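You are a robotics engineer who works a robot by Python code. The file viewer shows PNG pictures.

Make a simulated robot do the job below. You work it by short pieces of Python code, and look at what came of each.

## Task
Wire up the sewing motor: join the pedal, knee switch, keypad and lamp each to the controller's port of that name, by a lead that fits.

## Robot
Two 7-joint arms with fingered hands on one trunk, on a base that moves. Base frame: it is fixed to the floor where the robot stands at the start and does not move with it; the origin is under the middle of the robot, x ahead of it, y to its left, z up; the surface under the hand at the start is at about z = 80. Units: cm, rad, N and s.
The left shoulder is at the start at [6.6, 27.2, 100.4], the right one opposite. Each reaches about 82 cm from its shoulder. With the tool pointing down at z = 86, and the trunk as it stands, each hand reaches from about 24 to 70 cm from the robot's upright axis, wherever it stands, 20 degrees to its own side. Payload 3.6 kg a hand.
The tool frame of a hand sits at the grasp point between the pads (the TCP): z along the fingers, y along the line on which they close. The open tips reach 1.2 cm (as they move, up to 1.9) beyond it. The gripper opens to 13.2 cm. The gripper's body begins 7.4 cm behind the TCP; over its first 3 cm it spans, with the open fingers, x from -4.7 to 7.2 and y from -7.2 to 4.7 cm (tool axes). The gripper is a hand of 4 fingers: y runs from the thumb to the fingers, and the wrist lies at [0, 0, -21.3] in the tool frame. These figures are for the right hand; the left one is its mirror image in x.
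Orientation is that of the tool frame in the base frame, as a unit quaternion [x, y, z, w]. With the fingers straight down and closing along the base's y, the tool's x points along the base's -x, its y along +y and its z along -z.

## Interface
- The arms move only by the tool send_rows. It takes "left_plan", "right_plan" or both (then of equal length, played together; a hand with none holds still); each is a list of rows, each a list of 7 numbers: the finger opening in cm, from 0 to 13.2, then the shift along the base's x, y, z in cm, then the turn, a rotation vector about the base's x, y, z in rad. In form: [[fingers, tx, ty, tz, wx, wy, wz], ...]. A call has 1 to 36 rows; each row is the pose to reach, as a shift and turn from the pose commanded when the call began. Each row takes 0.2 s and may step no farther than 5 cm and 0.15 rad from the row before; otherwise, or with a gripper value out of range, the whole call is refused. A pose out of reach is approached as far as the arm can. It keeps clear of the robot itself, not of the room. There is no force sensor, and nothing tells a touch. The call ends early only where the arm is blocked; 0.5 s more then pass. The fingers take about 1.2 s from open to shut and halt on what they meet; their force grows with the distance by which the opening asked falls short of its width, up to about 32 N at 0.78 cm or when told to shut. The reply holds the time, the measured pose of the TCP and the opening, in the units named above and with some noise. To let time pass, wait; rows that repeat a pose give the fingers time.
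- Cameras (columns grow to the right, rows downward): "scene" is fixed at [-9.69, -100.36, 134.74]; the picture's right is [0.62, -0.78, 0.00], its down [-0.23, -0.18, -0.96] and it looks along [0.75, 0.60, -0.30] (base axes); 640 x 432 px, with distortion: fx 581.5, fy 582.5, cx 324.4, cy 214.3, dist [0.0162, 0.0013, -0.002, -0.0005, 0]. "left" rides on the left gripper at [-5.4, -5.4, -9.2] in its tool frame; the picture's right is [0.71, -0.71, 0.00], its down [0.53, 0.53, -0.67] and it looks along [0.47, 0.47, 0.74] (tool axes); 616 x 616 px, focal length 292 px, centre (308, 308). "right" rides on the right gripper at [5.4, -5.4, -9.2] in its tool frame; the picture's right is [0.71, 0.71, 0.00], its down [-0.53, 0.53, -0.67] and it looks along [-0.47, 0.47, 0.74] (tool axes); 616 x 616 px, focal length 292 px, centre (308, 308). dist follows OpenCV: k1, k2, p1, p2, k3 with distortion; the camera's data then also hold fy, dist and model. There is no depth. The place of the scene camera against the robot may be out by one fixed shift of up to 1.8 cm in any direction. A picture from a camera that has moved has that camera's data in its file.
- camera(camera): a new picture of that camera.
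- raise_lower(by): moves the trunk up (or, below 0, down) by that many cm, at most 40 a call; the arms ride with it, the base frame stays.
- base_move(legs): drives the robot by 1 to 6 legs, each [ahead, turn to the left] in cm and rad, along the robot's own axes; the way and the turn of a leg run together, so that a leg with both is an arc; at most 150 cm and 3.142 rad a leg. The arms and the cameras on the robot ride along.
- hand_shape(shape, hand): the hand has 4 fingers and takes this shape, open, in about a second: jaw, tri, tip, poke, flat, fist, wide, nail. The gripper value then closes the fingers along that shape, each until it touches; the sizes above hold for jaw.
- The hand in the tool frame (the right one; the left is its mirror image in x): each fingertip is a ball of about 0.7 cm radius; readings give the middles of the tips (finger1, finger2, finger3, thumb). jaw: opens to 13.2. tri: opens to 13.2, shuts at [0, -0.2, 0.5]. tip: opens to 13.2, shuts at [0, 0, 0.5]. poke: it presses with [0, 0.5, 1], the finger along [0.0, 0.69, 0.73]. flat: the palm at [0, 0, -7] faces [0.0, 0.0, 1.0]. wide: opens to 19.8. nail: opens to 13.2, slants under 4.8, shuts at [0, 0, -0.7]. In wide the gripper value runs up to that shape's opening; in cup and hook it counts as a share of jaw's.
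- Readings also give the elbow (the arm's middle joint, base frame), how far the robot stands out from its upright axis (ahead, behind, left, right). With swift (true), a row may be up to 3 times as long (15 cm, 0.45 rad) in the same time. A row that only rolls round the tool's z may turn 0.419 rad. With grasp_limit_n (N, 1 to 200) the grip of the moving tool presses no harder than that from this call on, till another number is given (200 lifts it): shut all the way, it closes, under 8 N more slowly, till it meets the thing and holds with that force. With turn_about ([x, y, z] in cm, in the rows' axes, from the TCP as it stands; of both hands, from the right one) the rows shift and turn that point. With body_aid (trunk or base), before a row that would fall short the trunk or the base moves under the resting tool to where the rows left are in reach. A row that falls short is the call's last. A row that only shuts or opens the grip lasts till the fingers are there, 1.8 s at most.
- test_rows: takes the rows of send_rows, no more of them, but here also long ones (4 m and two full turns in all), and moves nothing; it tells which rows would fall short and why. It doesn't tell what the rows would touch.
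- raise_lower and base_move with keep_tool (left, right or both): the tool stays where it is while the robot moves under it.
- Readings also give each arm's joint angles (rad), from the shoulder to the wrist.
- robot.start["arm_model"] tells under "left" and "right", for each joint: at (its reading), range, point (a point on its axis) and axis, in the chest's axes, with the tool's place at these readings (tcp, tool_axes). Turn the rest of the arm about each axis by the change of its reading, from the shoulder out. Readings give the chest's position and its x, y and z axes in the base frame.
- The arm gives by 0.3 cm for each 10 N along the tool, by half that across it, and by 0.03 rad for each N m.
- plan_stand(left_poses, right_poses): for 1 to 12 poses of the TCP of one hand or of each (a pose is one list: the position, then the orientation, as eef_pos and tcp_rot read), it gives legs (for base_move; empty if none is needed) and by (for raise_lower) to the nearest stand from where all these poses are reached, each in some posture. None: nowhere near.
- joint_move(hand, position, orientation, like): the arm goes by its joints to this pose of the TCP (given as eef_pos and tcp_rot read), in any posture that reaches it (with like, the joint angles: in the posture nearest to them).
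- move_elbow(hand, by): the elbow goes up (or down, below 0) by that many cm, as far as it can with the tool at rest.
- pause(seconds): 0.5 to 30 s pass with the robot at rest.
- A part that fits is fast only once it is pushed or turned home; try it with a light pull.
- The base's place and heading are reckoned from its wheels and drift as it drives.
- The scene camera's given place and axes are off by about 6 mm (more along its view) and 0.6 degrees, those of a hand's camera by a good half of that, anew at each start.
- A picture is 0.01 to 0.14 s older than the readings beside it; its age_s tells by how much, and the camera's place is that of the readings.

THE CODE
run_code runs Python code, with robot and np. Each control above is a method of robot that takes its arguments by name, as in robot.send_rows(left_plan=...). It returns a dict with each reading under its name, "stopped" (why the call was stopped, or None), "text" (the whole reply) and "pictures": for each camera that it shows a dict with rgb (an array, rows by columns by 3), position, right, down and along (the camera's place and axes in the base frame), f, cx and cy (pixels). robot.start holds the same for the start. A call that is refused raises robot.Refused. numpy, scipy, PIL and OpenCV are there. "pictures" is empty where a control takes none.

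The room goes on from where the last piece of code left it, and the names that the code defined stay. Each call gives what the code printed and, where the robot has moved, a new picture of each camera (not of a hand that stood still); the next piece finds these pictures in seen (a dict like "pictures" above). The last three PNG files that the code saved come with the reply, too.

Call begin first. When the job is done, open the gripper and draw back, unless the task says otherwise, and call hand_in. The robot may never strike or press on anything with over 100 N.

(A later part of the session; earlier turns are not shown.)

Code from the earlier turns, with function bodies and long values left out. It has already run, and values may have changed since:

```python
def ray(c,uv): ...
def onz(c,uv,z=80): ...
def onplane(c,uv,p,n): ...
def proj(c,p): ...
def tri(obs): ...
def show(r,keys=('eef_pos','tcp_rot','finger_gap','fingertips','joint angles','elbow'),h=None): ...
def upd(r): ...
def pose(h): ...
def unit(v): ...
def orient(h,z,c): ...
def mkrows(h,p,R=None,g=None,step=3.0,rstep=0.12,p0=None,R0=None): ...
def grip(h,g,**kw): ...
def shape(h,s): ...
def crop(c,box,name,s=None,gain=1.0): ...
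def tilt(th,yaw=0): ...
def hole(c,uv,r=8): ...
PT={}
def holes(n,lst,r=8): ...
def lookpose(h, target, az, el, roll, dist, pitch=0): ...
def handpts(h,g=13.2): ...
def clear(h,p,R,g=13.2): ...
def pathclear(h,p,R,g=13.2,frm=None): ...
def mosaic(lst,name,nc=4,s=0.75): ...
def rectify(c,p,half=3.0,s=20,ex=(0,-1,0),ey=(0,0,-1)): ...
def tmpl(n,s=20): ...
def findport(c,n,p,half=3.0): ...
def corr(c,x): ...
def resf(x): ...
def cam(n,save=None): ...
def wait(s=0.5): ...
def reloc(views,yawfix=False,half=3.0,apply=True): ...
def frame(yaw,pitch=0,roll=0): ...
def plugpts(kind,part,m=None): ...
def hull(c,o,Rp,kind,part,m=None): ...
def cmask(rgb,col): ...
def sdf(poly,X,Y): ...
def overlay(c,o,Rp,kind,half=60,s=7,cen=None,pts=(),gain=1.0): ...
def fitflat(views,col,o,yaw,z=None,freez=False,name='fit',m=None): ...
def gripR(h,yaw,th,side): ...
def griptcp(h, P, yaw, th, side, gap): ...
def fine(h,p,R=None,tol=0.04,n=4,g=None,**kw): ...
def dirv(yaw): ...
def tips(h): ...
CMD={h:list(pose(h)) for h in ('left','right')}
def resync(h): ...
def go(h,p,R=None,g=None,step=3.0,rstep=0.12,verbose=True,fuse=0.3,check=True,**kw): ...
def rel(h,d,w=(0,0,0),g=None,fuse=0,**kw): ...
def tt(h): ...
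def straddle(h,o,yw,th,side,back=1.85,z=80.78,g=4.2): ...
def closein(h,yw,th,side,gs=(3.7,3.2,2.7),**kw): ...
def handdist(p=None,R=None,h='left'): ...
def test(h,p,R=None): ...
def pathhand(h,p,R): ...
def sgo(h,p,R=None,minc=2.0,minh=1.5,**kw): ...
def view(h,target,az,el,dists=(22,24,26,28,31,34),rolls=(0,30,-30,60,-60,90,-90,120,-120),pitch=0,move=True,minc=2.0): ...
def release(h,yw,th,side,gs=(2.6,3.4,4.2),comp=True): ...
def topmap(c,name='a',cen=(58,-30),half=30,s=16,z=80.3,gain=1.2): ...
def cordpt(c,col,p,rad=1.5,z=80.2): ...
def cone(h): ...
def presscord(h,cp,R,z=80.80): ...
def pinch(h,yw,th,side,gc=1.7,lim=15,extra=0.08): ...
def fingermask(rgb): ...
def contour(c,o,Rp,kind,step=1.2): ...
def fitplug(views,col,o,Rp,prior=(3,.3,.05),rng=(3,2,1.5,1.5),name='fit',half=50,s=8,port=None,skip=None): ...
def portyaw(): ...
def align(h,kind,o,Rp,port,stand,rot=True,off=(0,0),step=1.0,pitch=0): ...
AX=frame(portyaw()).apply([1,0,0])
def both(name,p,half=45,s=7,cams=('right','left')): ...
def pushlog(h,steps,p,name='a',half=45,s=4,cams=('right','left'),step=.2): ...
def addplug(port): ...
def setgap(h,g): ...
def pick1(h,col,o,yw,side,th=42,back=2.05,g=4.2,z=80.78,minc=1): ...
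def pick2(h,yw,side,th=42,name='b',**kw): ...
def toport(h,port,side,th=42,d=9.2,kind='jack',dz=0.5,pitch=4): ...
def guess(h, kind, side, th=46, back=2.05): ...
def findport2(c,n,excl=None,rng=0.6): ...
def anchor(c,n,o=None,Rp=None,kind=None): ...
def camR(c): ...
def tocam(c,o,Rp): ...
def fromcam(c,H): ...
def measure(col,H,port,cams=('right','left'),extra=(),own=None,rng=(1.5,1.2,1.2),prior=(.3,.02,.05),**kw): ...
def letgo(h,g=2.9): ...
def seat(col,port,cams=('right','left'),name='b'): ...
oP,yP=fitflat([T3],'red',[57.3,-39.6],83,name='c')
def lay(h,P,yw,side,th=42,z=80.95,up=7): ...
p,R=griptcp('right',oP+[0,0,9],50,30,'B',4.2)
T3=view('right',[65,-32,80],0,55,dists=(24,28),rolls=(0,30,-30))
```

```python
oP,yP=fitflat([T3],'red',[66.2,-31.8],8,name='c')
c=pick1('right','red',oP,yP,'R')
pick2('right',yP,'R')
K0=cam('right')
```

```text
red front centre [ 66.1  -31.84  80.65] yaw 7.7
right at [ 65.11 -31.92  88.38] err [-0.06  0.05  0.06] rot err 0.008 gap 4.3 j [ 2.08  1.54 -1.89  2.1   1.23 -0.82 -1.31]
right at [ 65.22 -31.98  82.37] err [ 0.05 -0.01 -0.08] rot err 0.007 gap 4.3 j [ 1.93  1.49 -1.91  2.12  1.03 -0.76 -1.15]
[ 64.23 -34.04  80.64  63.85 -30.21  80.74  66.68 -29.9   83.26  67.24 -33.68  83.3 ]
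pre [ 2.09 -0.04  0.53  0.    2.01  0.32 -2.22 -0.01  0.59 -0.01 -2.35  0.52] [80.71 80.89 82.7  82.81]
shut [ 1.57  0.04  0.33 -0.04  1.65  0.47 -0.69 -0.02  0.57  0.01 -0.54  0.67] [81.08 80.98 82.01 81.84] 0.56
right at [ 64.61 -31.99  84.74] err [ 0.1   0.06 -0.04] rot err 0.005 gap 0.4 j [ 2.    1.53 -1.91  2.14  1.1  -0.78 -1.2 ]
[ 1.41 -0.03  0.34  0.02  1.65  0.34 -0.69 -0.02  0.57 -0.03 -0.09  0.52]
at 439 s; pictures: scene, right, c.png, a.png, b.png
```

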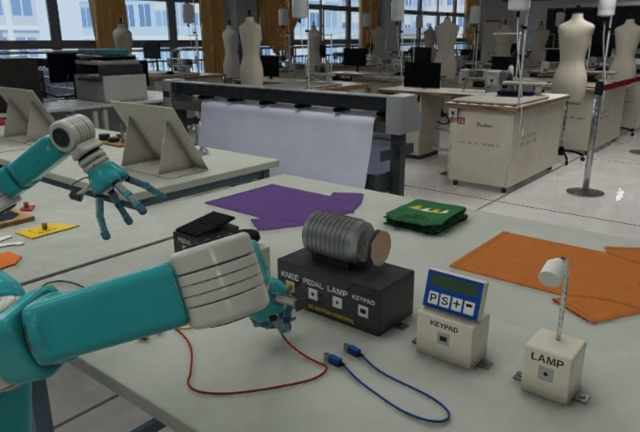

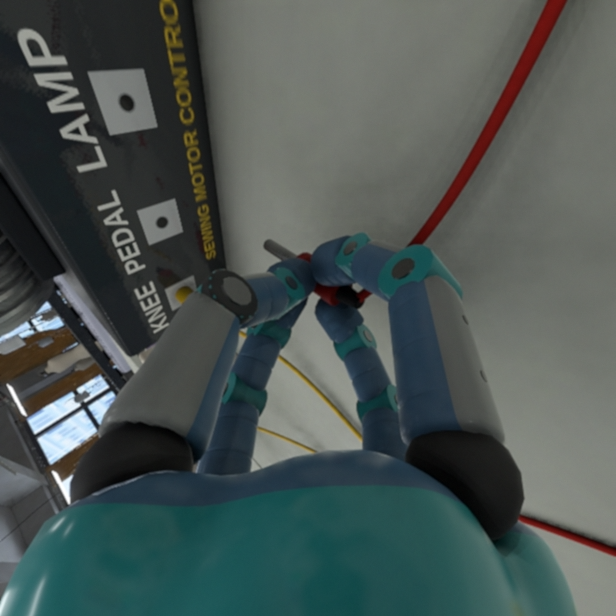

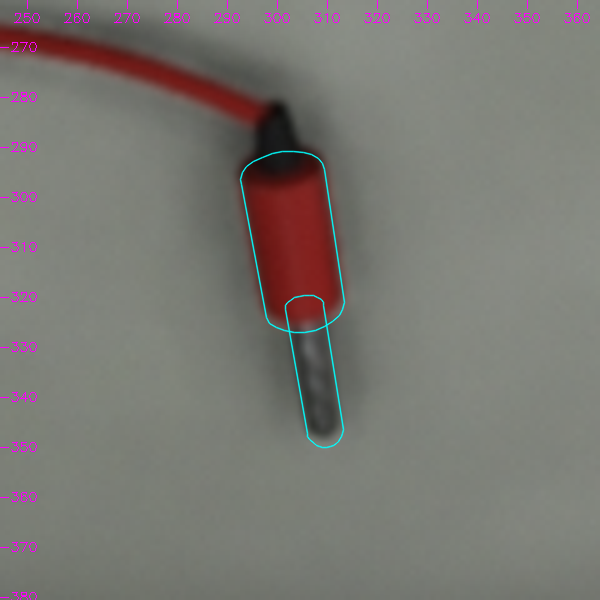

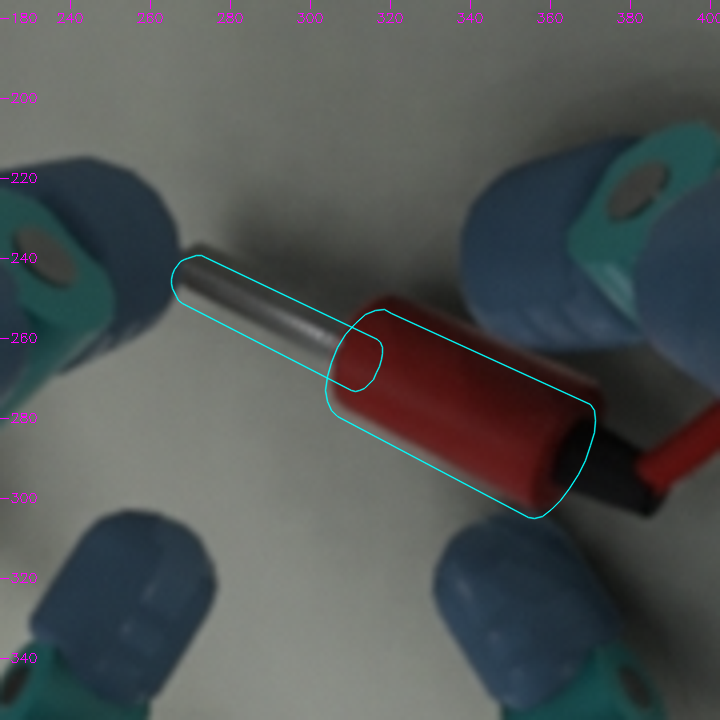

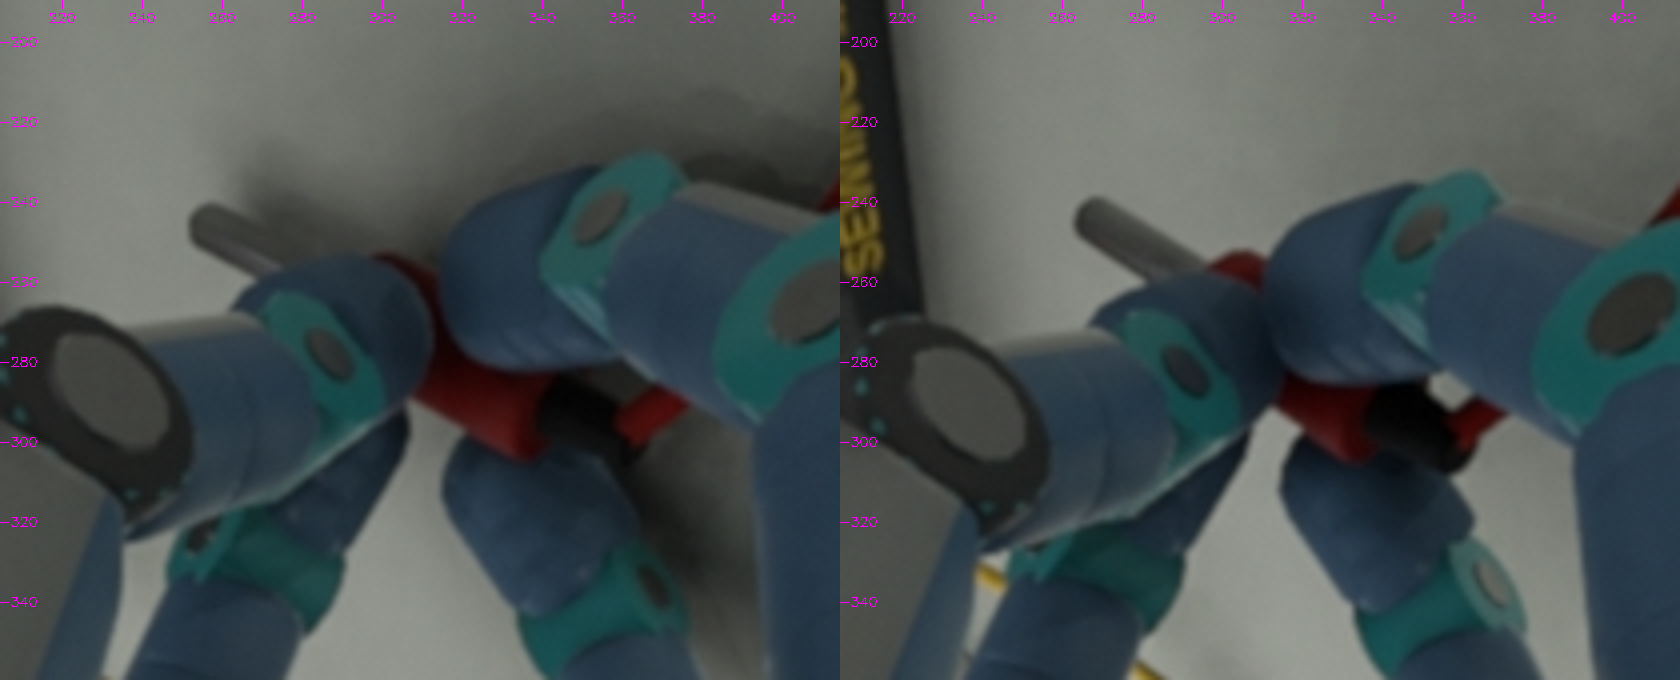

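```python
toport('right','cPED','R',d=10.5,pitch=8)
E1=view('left',PT['cPED']-AX*4,-60,16,dists=(26,28,31,34,37))
K1=cam('right')
o,Rp=guess('right','jack','R',th=50)
Ka=anchor(K1,'cPED');Ea=anchor(E1,'cPED')
mosaic([overlay(c,o,Rp,'jack',half=60,s=7,gain=1.4) for c in (Ka,Ea)],'a',2,1)
```

```text
right at [ 66.34 -29.23  86.16] err [0.02 0.04 0.03] rot err 0.003 gap 0.53 j [ 1.96  1.41 -1.84  2.18  0.81 -0.97 -0.79]
view 28 0 [ 64.77 -15.9   88.54]
anchor right 0.98 [ 0.03 -0.03  0.03]; anchor left 0.97 [-0.09 -0.05 -0.05];
at 443 s; pictures: scene, right, left, a.png
```

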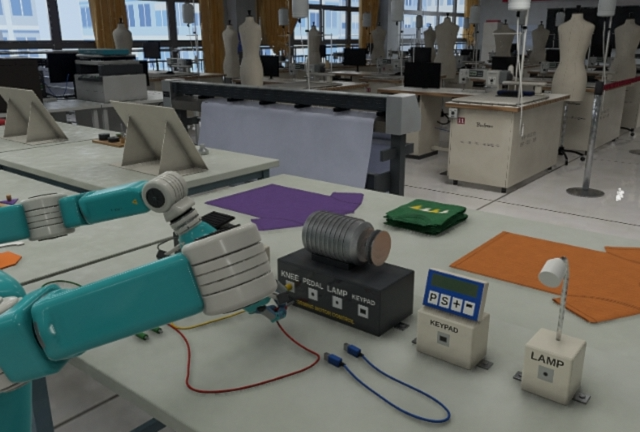

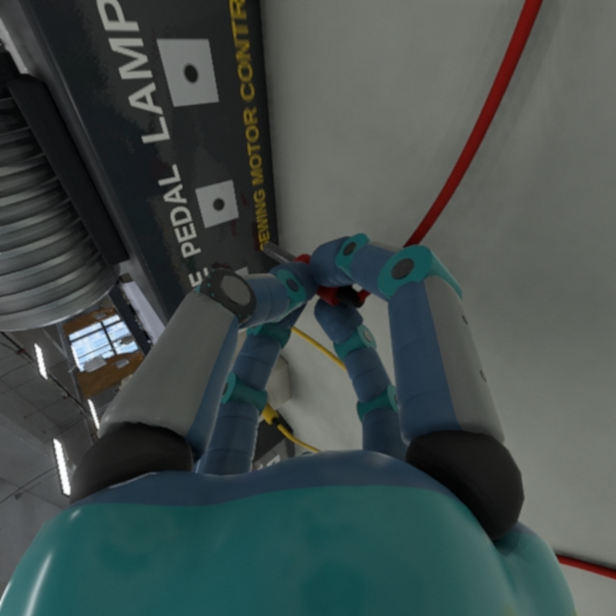

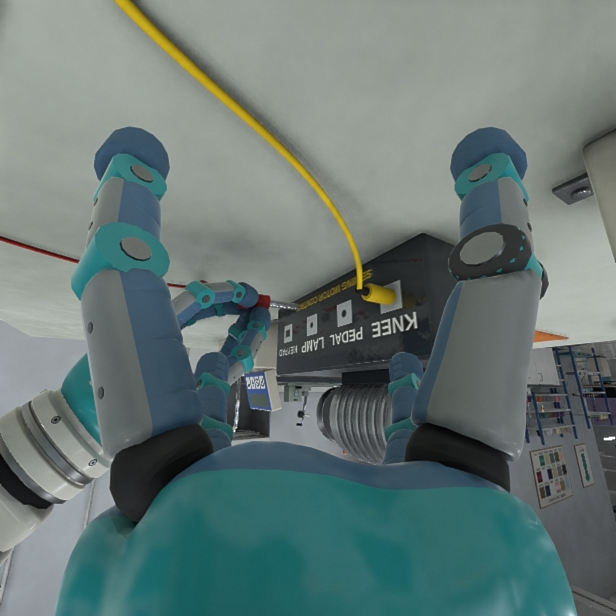

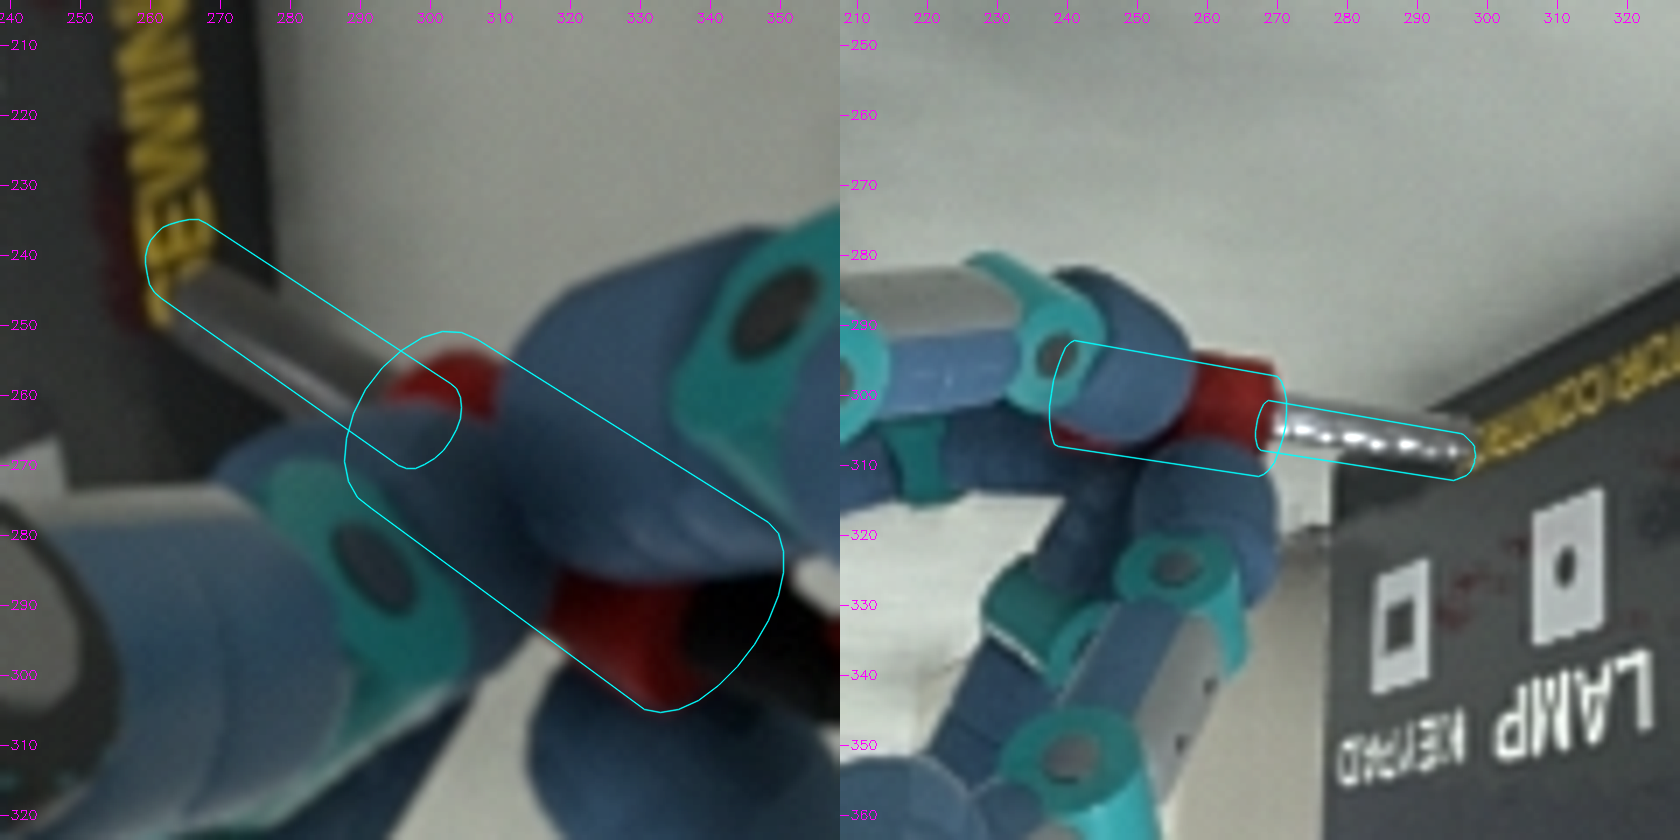

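```python
rel('right',-AX*2.5);wait(.5)
K1=cam('right');E1=cam('left')
Ka=anchor(K1,'cPED');Ea=anchor(E1,'cPED')
o,Rp=guess('right','jack','R',th=50)
o=o+[0,.2,-.2];Rp=frame(np.radians(2),np.radians(0))
o,Rp=fitplug([Ka,Ea],'red',o,Rp,rng=(3,2,1.5,1.2),port='cPED',half=55,s=7)
```

```text
right at [ 63.95 -29.42  85.87] err [ 0.13 -0.2  -0.27] rot err 0.002 gap 0.54 j [ 1.98  1.45 -1.87  2.28  0.78 -1.   -0.75]
anchor right 0.99 [ 0.01 -0.03 -0.01]; anchor left 0.97 [-0.1  -0.05 -0.06]; plug front [ 65.57 -29.2   84.67] tip [ 68.57 -29.03  84.69] yaw 3.3 pitch 0.2 roll -0.0 rms 0.30 [{'body': 21, 'pin': 51}, {'body': 16, 'pin': 58}]
tip - port [-7.98  0.4   0.16]
at 444 s; pictures: scene, right, fit.png
```

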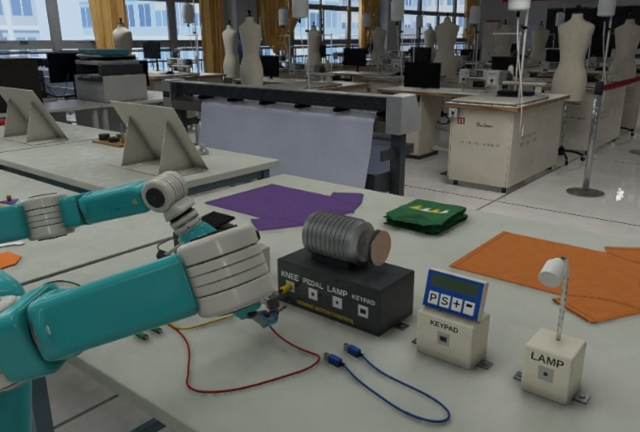

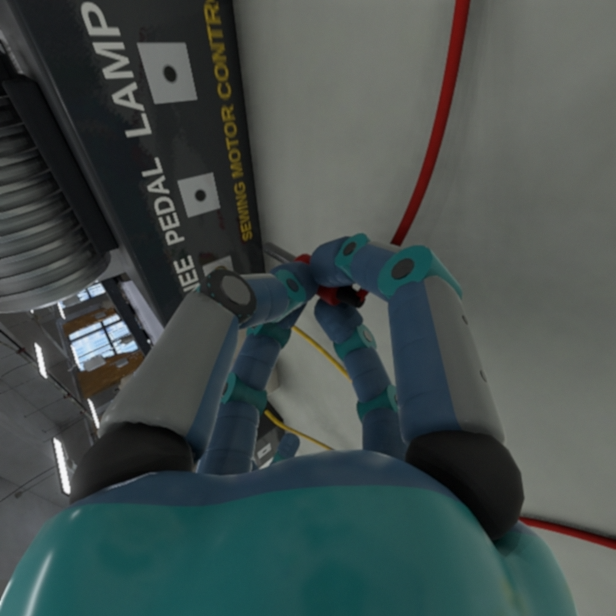

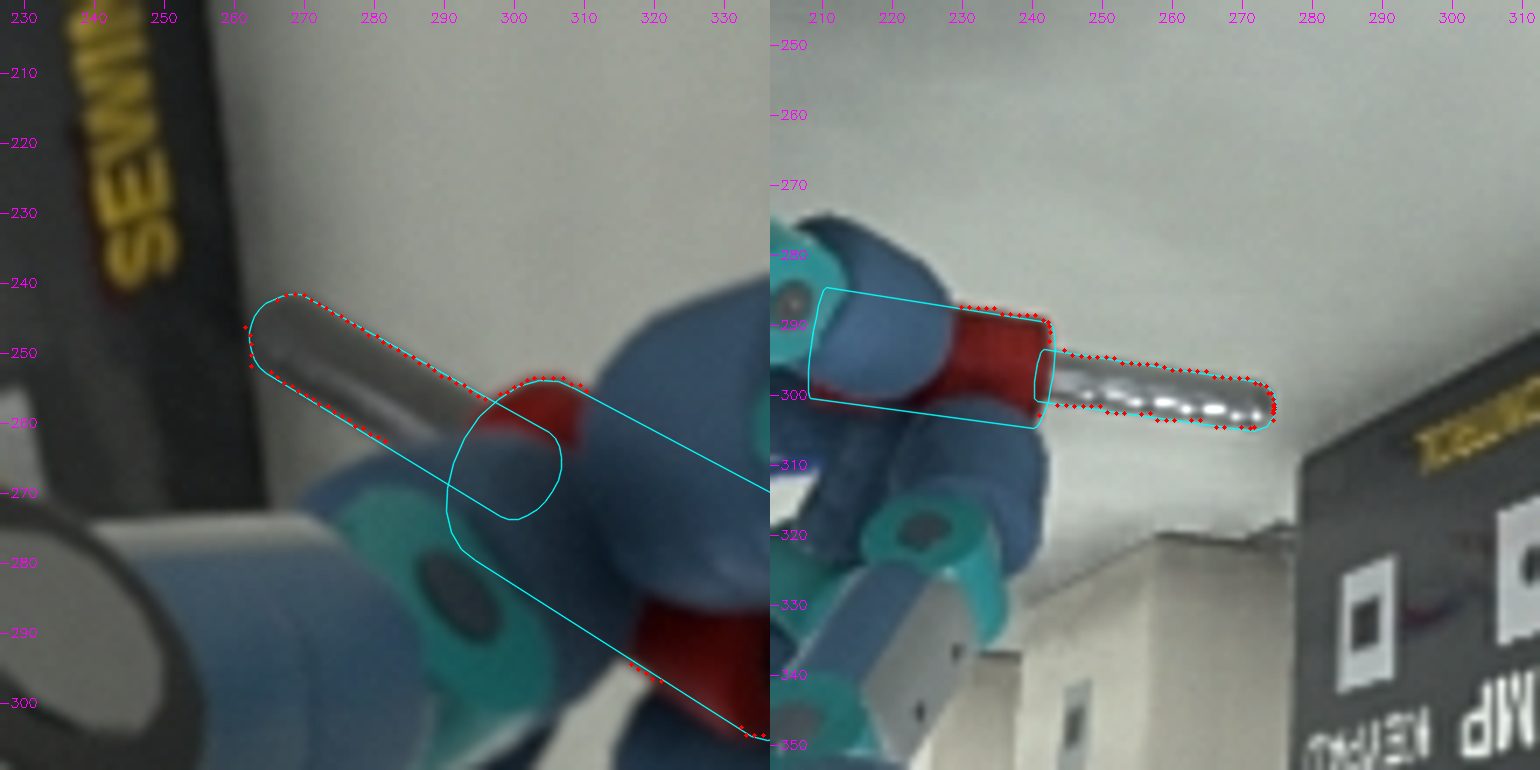

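```python
H=tocam(Ka,o,Rp)
print(handdist(CMD['right'][0]+AX*10,CMD['right'][1],'right'),handdist(CMD['right'][0]+AX*5,CMD['right'][1],'right'))
o,Rp=align('right','jack',o,Rp,'cPED',1.3);wait(.5)
o,Rp,vs=measure('red',H,'cPED',name='a',own=K1,half=45)
o,Rp=align('right','jack',o,Rp,'cPED',0.45,rot=False);wait(.5)
o,Rp,vs=measure('red',H,'cPED',name='b',own=K1,half=40)
```

```text
2.108994867479519 1.3124172063085777
right at [ 70.52 -29.38  86.16] err [ 0.02 -0.14  0.16] rot err 0.006 gap 0.49 j [ 1.95  1.29 -1.84  2.01  0.87 -0.97 -0.79]
anchor right 0.97 [ 0.04 -0.06  0.03]; anchor left 0.97 [-0.1  -0.06 -0.05]; 
own camera alone: tip [-1.41  0.11  0.26]
plug front [ 72.2  -29.21  84.77] tip [ 75.2  -29.25  84.73] yaw -0.8 pitch -0.8 roll -0.2 rms 0.34 [{'body': 18, 'pin': 50}, {'body': 6, 'pin': 29}]
tip - port [-1.34  0.17  0.2 ]
in port frame: tip [-1.35  0.15  0.2 ] front [-4.35  0.15  0.24]
right at [ 71.49 -29.45  85.83] err [ 0.09 -0.04  0.03] rot err 0.006 gap 0.48 j [ 1.94  1.27 -1.84  1.97  0.88 -0.95 -0.81]
anchor right 0.96 [0.02 0.07 0.09]; anchor left 0.97 [-0.11 -0.06 -0.05]; 
own camera alone: tip [-0.46 -0.04  0.05]
plug front [ 73.19 -29.36  84.54] tip [ 76.19 -29.41  84.51] yaw -1.0 pitch -0.6 roll -0.3 rms 0.29 [{'body': 19, 'pin': 50}, {'body': 7, 'pin': 32}]
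tip - port [-0.35  0.02 -0.02]
in port frame: tip [-0.35  0.01 -0.02] front [-3.35  0.02  0.01]
at 448 s; pictures: scene, right, a.png, b.png, now.png
```

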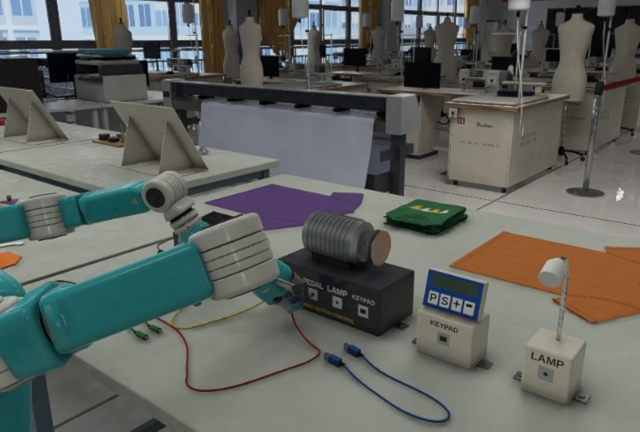

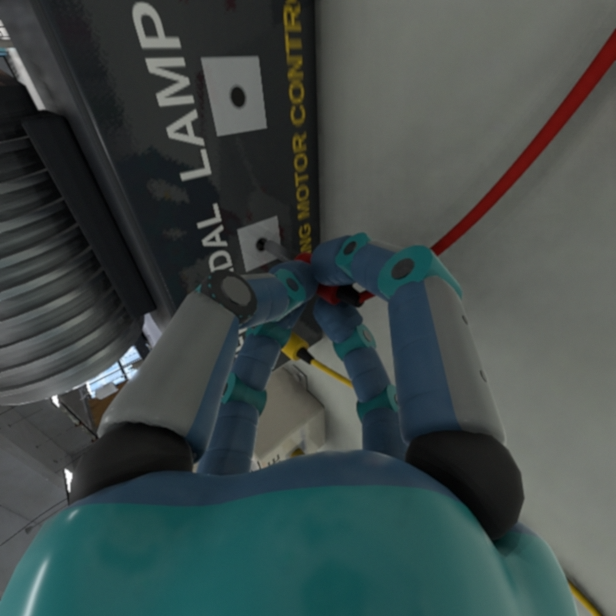

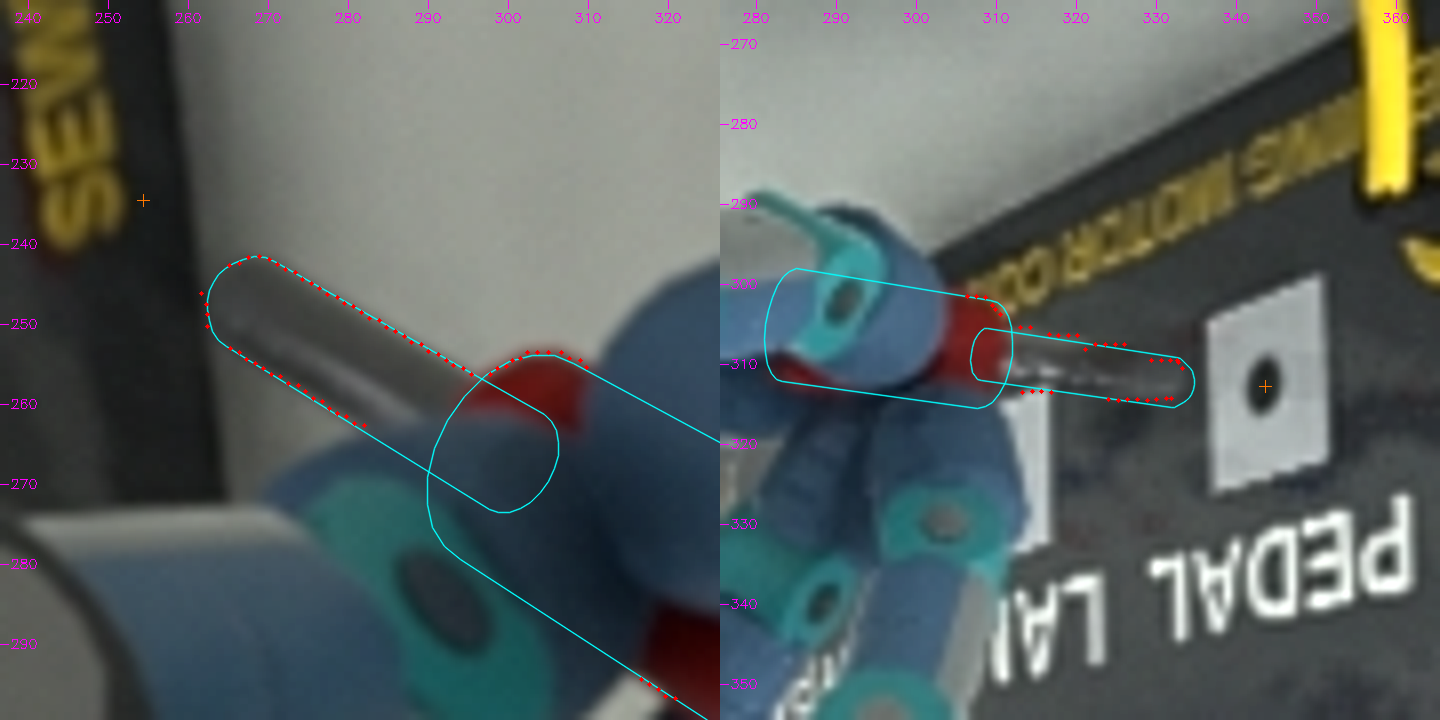

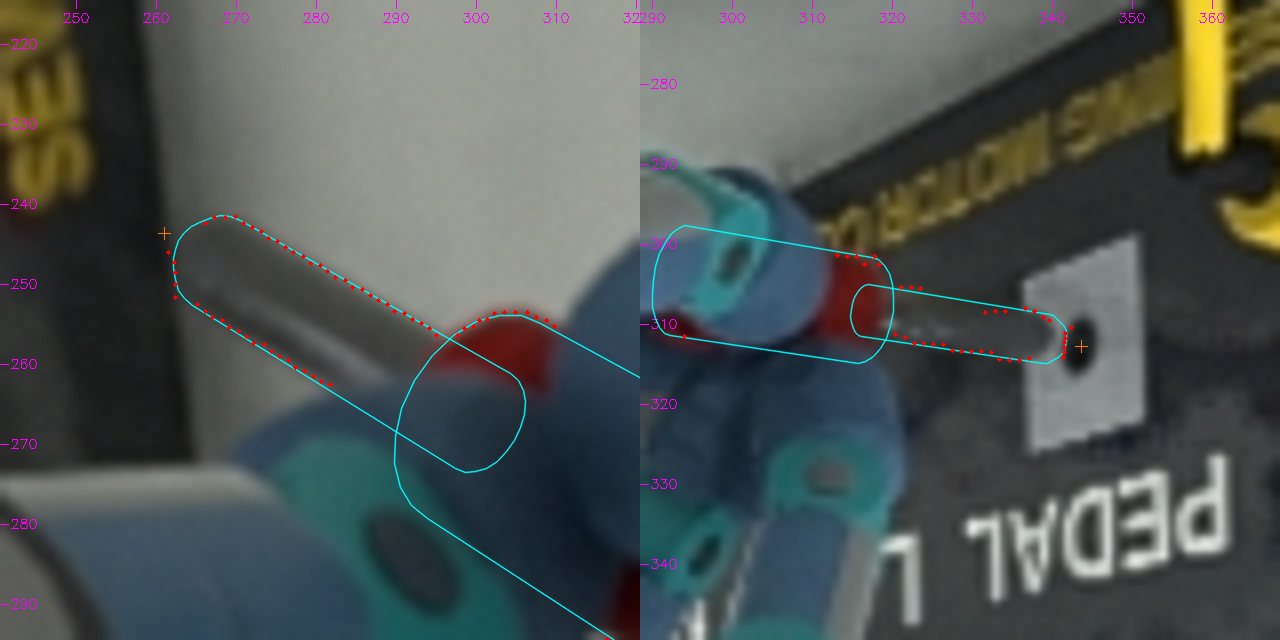

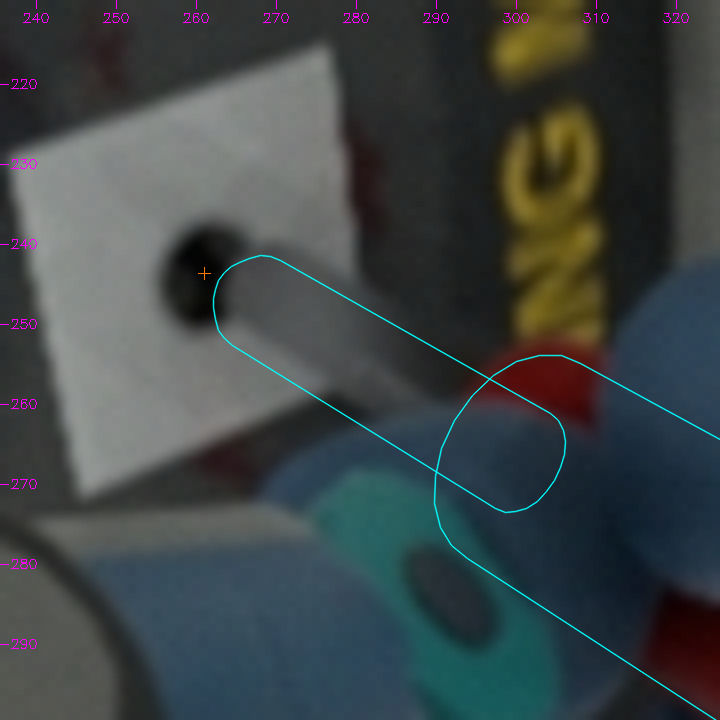

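```python
H2=(H[0]+np.array([1.5,-1.8,0])*H[0][2]/292.5,H[1])
o,Rp,vs=measure('red',H2,'cPED',name='b',half=40,rng=(1.2,1.0,1.0),prior=(.2,.015,.05))
print(tt('right'))
```

```text
anchor right 0.96 [0.02 0.07 0.09]; anchor left 0.97 [-0.11 -0.06 -0.05]; 
own camera alone: tip [-0.47 -0.11 -0.04]
plug front [ 73.06 -29.47  84.5 ] tip [ 76.06 -29.55  84.48] yaw -1.4 pitch -0.6 roll -0.3 rms 0.24 [{'body': 11, 'pin': 37}, {'body': 8, 'pin': 35}]
tip - port [-0.48 -0.12 -0.05]
in port frame: tip [-0.48 -0.13 -0.05] front [-3.48 -0.1  -0.02]
[ 1.4   0.    0.4   0.02  1.65  0.34 -0.69 -0.02  0.57  0.   -0.17  0.45]
at 448 s; pictures: b.png
```

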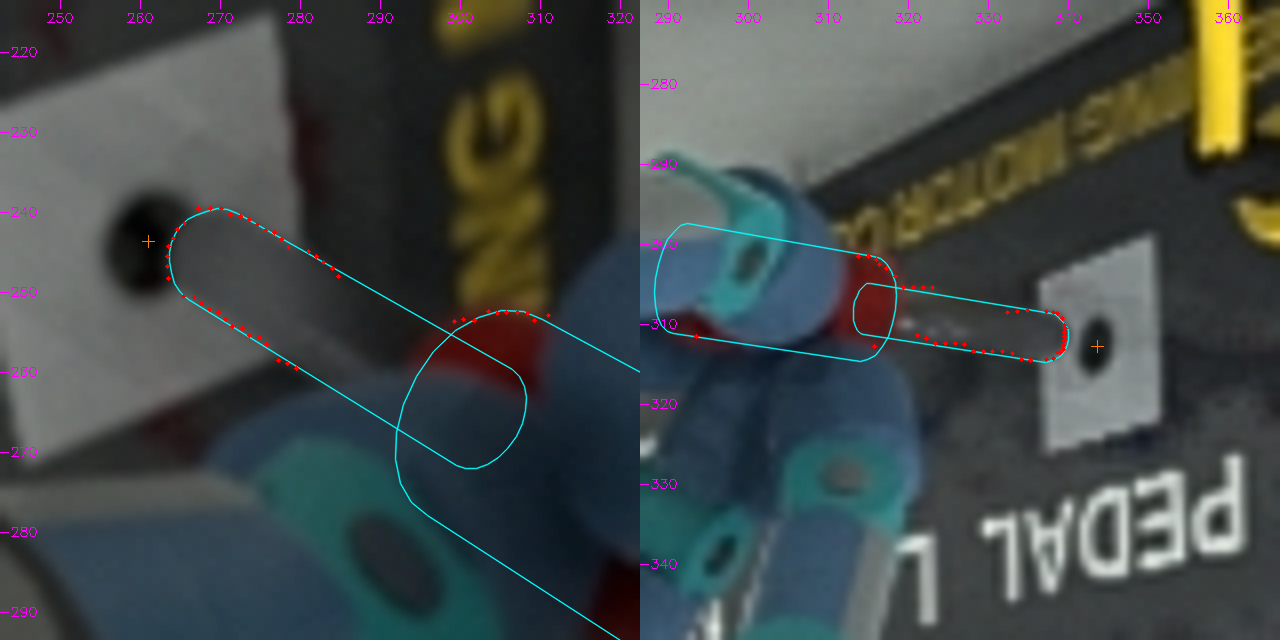

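```python
o,Rp=align('right','jack',o,Rp,'cPED',0.1,rot=False)
pushlog('right',[.4,.4,.6],PT['cPED']-AX*1.0,half=48,s=5,name='b')
```

```text
right at [ 71.85 -29.38  85.81] err [ 0.07 -0.09 -0.03] rot err 0.006 gap 0.48 j [ 1.94  1.26 -1.84  1.95  0.88 -0.95 -0.81]
d 0.4 err [-0.1  -0.07  0.06] rot [-0.38  0.45 -0.23] [ 1.4   0.    0.4  -0.04  1.53  0.4  -0.69 -0.02  0.57  0.   -0.17  0.45]
d 0.4 err [ 0.01 -0.06 -0.01] rot [-0.38  0.45 -0.23] [ 1.4   0.    0.4  -0.04  1.53  0.4  -0.69 -0.02  0.57  0.   -0.17  0.45]
d 0.6 err [-0.14 -0.18  0.01] rot [-0.36  0.58 -0.44] [ 1.4   0.    0.4   0.06  1.49  0.28 -0.69 -0.02  0.57  0.04 -0.04  0.25]
at 453 s; pictures: scene, right, b.png
```

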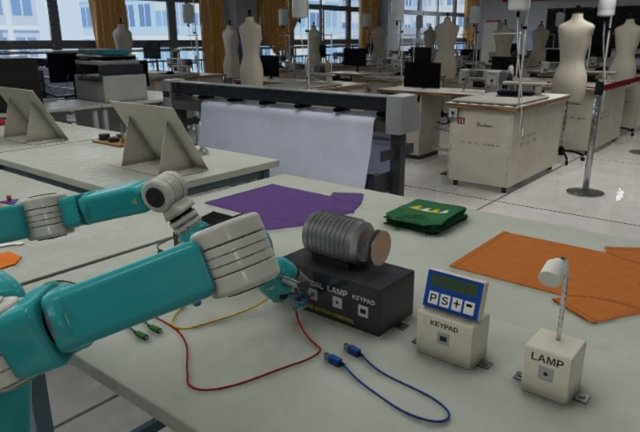

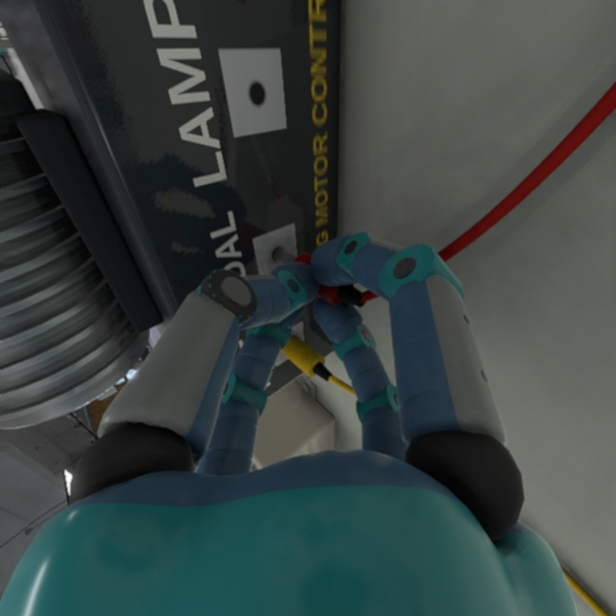

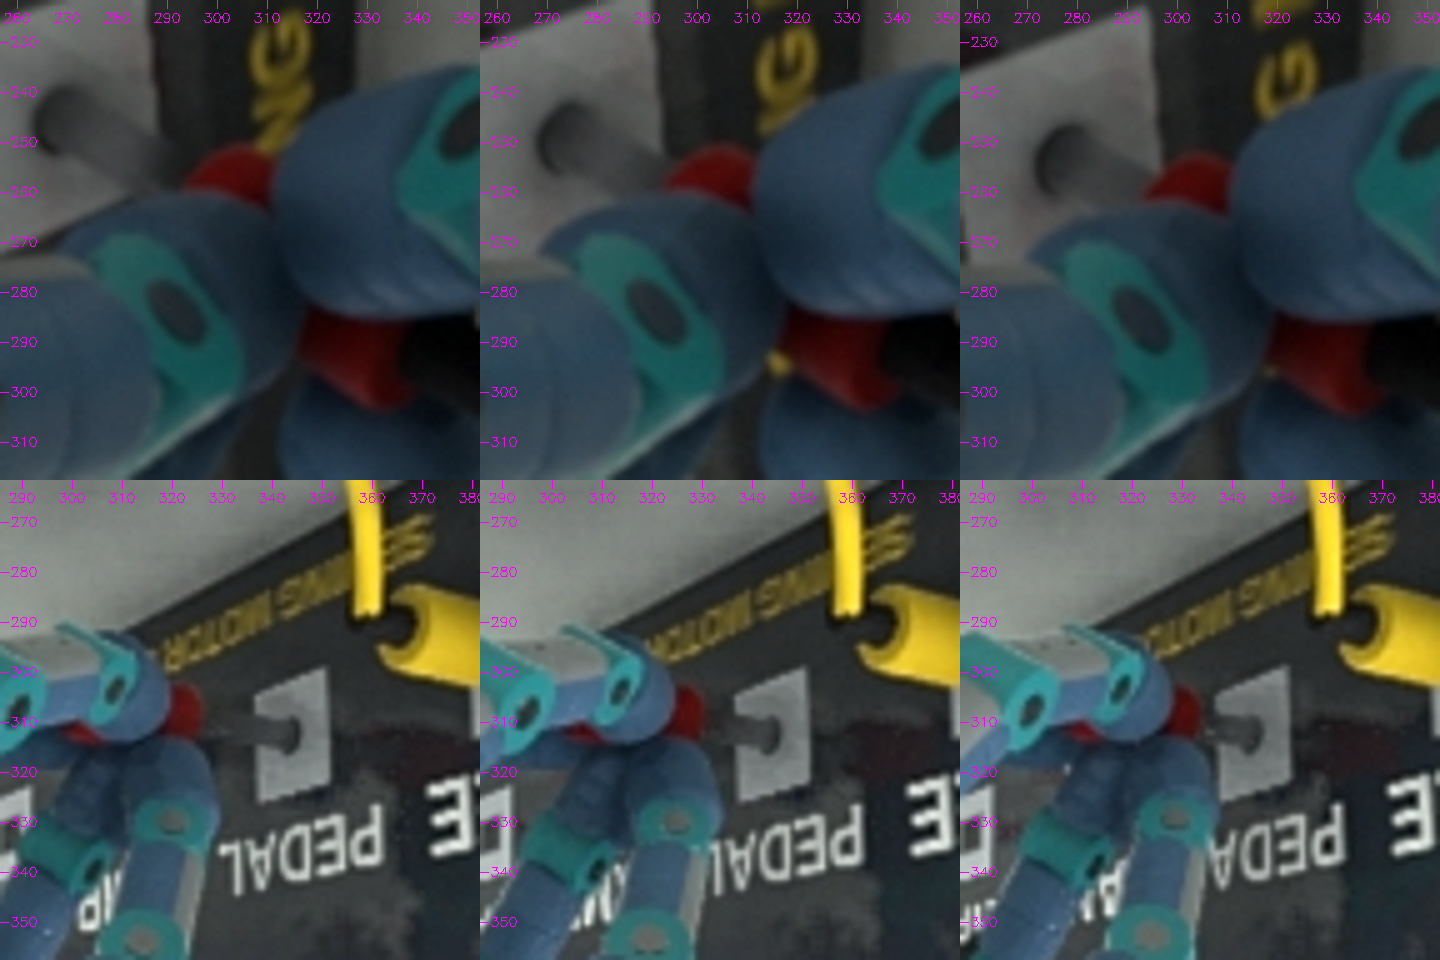

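```python
pushlog('right',[.9,.8,.4,.25,.2],PT['cPED']-AX*1.0,half=40,s=4,name='b')
```

```text
d 0.9 err [-0.16 -0.13 -0.07] rot [-0.36  0.58 -0.44] [ 1.42 -0.07  0.33  0.06  1.49  0.28 -0.69 -0.02  0.57  0.04 -0.04  0.25]
d 0.8 err [-0.36 -0.13 -0.04] rot [ 0.01  0.78 -0.35] [ 1.42 -0.07  0.33  0.06  1.49  0.28 -0.69 -0.02  0.57  0.04 -0.04  0.25]
d 0.4 err [-0.31 -0.04  0.11] rot [-0.33  0.66 -0.5 ] [ 1.42 -0.07  0.33  0.06  1.49  0.28 -0.69 -0.02  0.57  0.04 -0.04  0.25]
d 0.25 err [-0.42 -0.26  0.05] rot [-0.12  0.99 -0.21] [ 1.42 -0.07  0.33  0.06  1.49  0.28 -0.69 -0.02  0.57 -0.04 -0.01  0.29]
d 0.2 err [-0.58 -0.26  0.05] rot [-0.43  1.13 -0.16] [ 1.42 -0.07  0.33  0.    1.51  0.38 -0.69 -0.02  0.57 -0.04 -0.01  0.29]
at 461 s; pictures: scene, right, b.png
```

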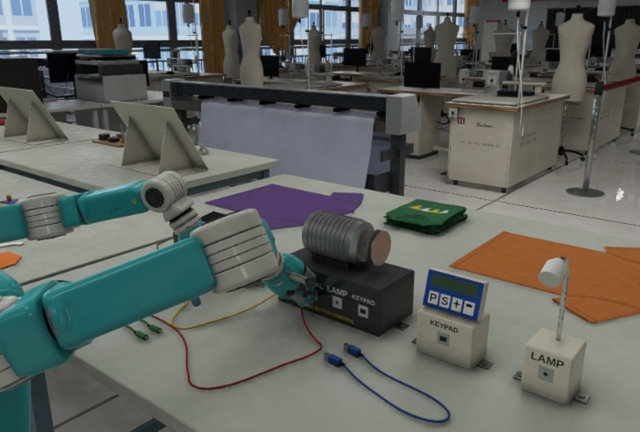

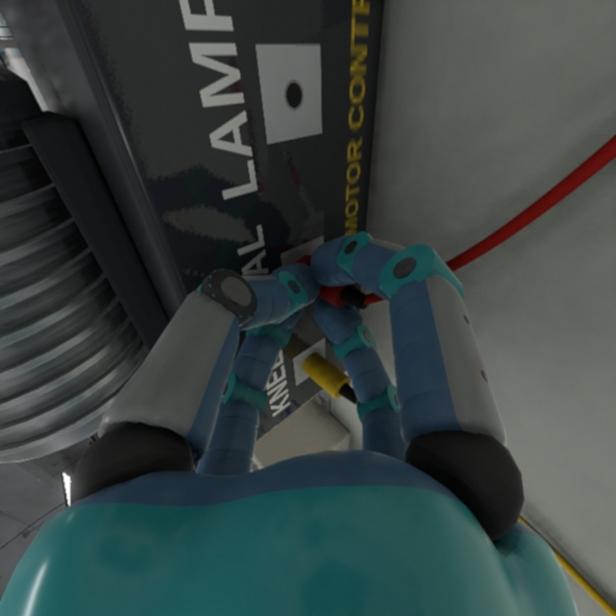

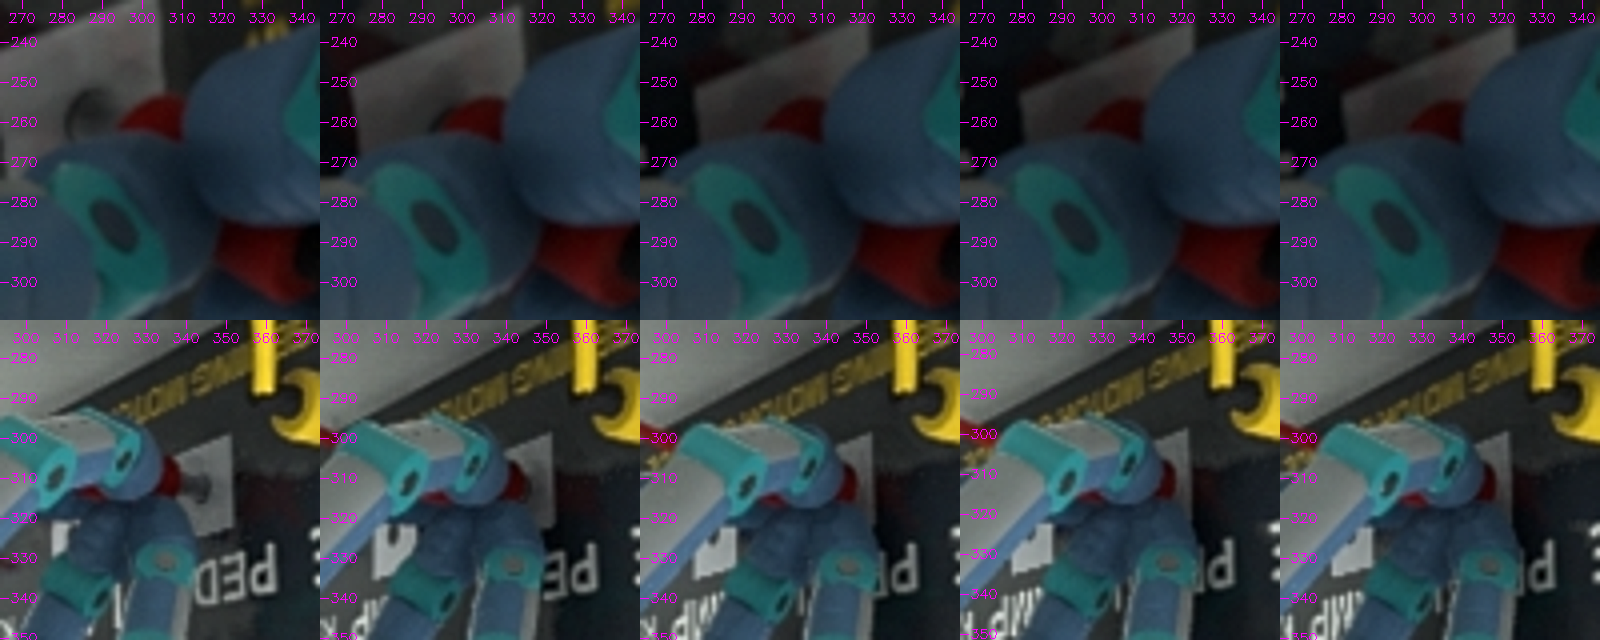

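```python
pushlog('right',[-.85,.8],PT['cPED']-AX*1.0,half=40,s=6,name='a')
letgo('right');addplug('cPED')
vs=seat('red','cPED')
```

```text
d -0.85 err [-0.08  0.01  0.06] rot [-0.27  0.16 -0.31] [ 1.39  0.04  0.49  0.    1.51  0.38 -0.69 -0.02  0.57 -0.05 -0.03  0.37]
d 0.8 err [-0.68 -0.14  0.03] rot [-0.09  1.26 -0.  ] [ 1.39  0.04  0.49  0.02  1.54  0.39 -0.69 -0.02  0.57 -0.05 -0.03  0.37]
open [ 2.19  0.    0.54  0.01  2.11  0.46 -1.5  -0.02  0.13  0.02 -1.72  0.27] [-0.65  0.1  -0.42]
[ 2.22  0.    0.36  0.03  2.19  0.43 -2.75  0.04  0.46  0.04 -2.99  0.64]
right at [ 68.89 -29.28  91.63] err [-0.09 -0.03  0.04] rot err 0.003 gap 3.58 j [ 2.08  1.36 -1.82  2.05  1.02 -1.02 -0.9 ]
anchor right 0.97 [-0.03  0.05 -0.01]; anchor left 0.95 [-0.15 -0.13  0.04];
at 470 s; pictures: scene, right, a.png, b.png
```

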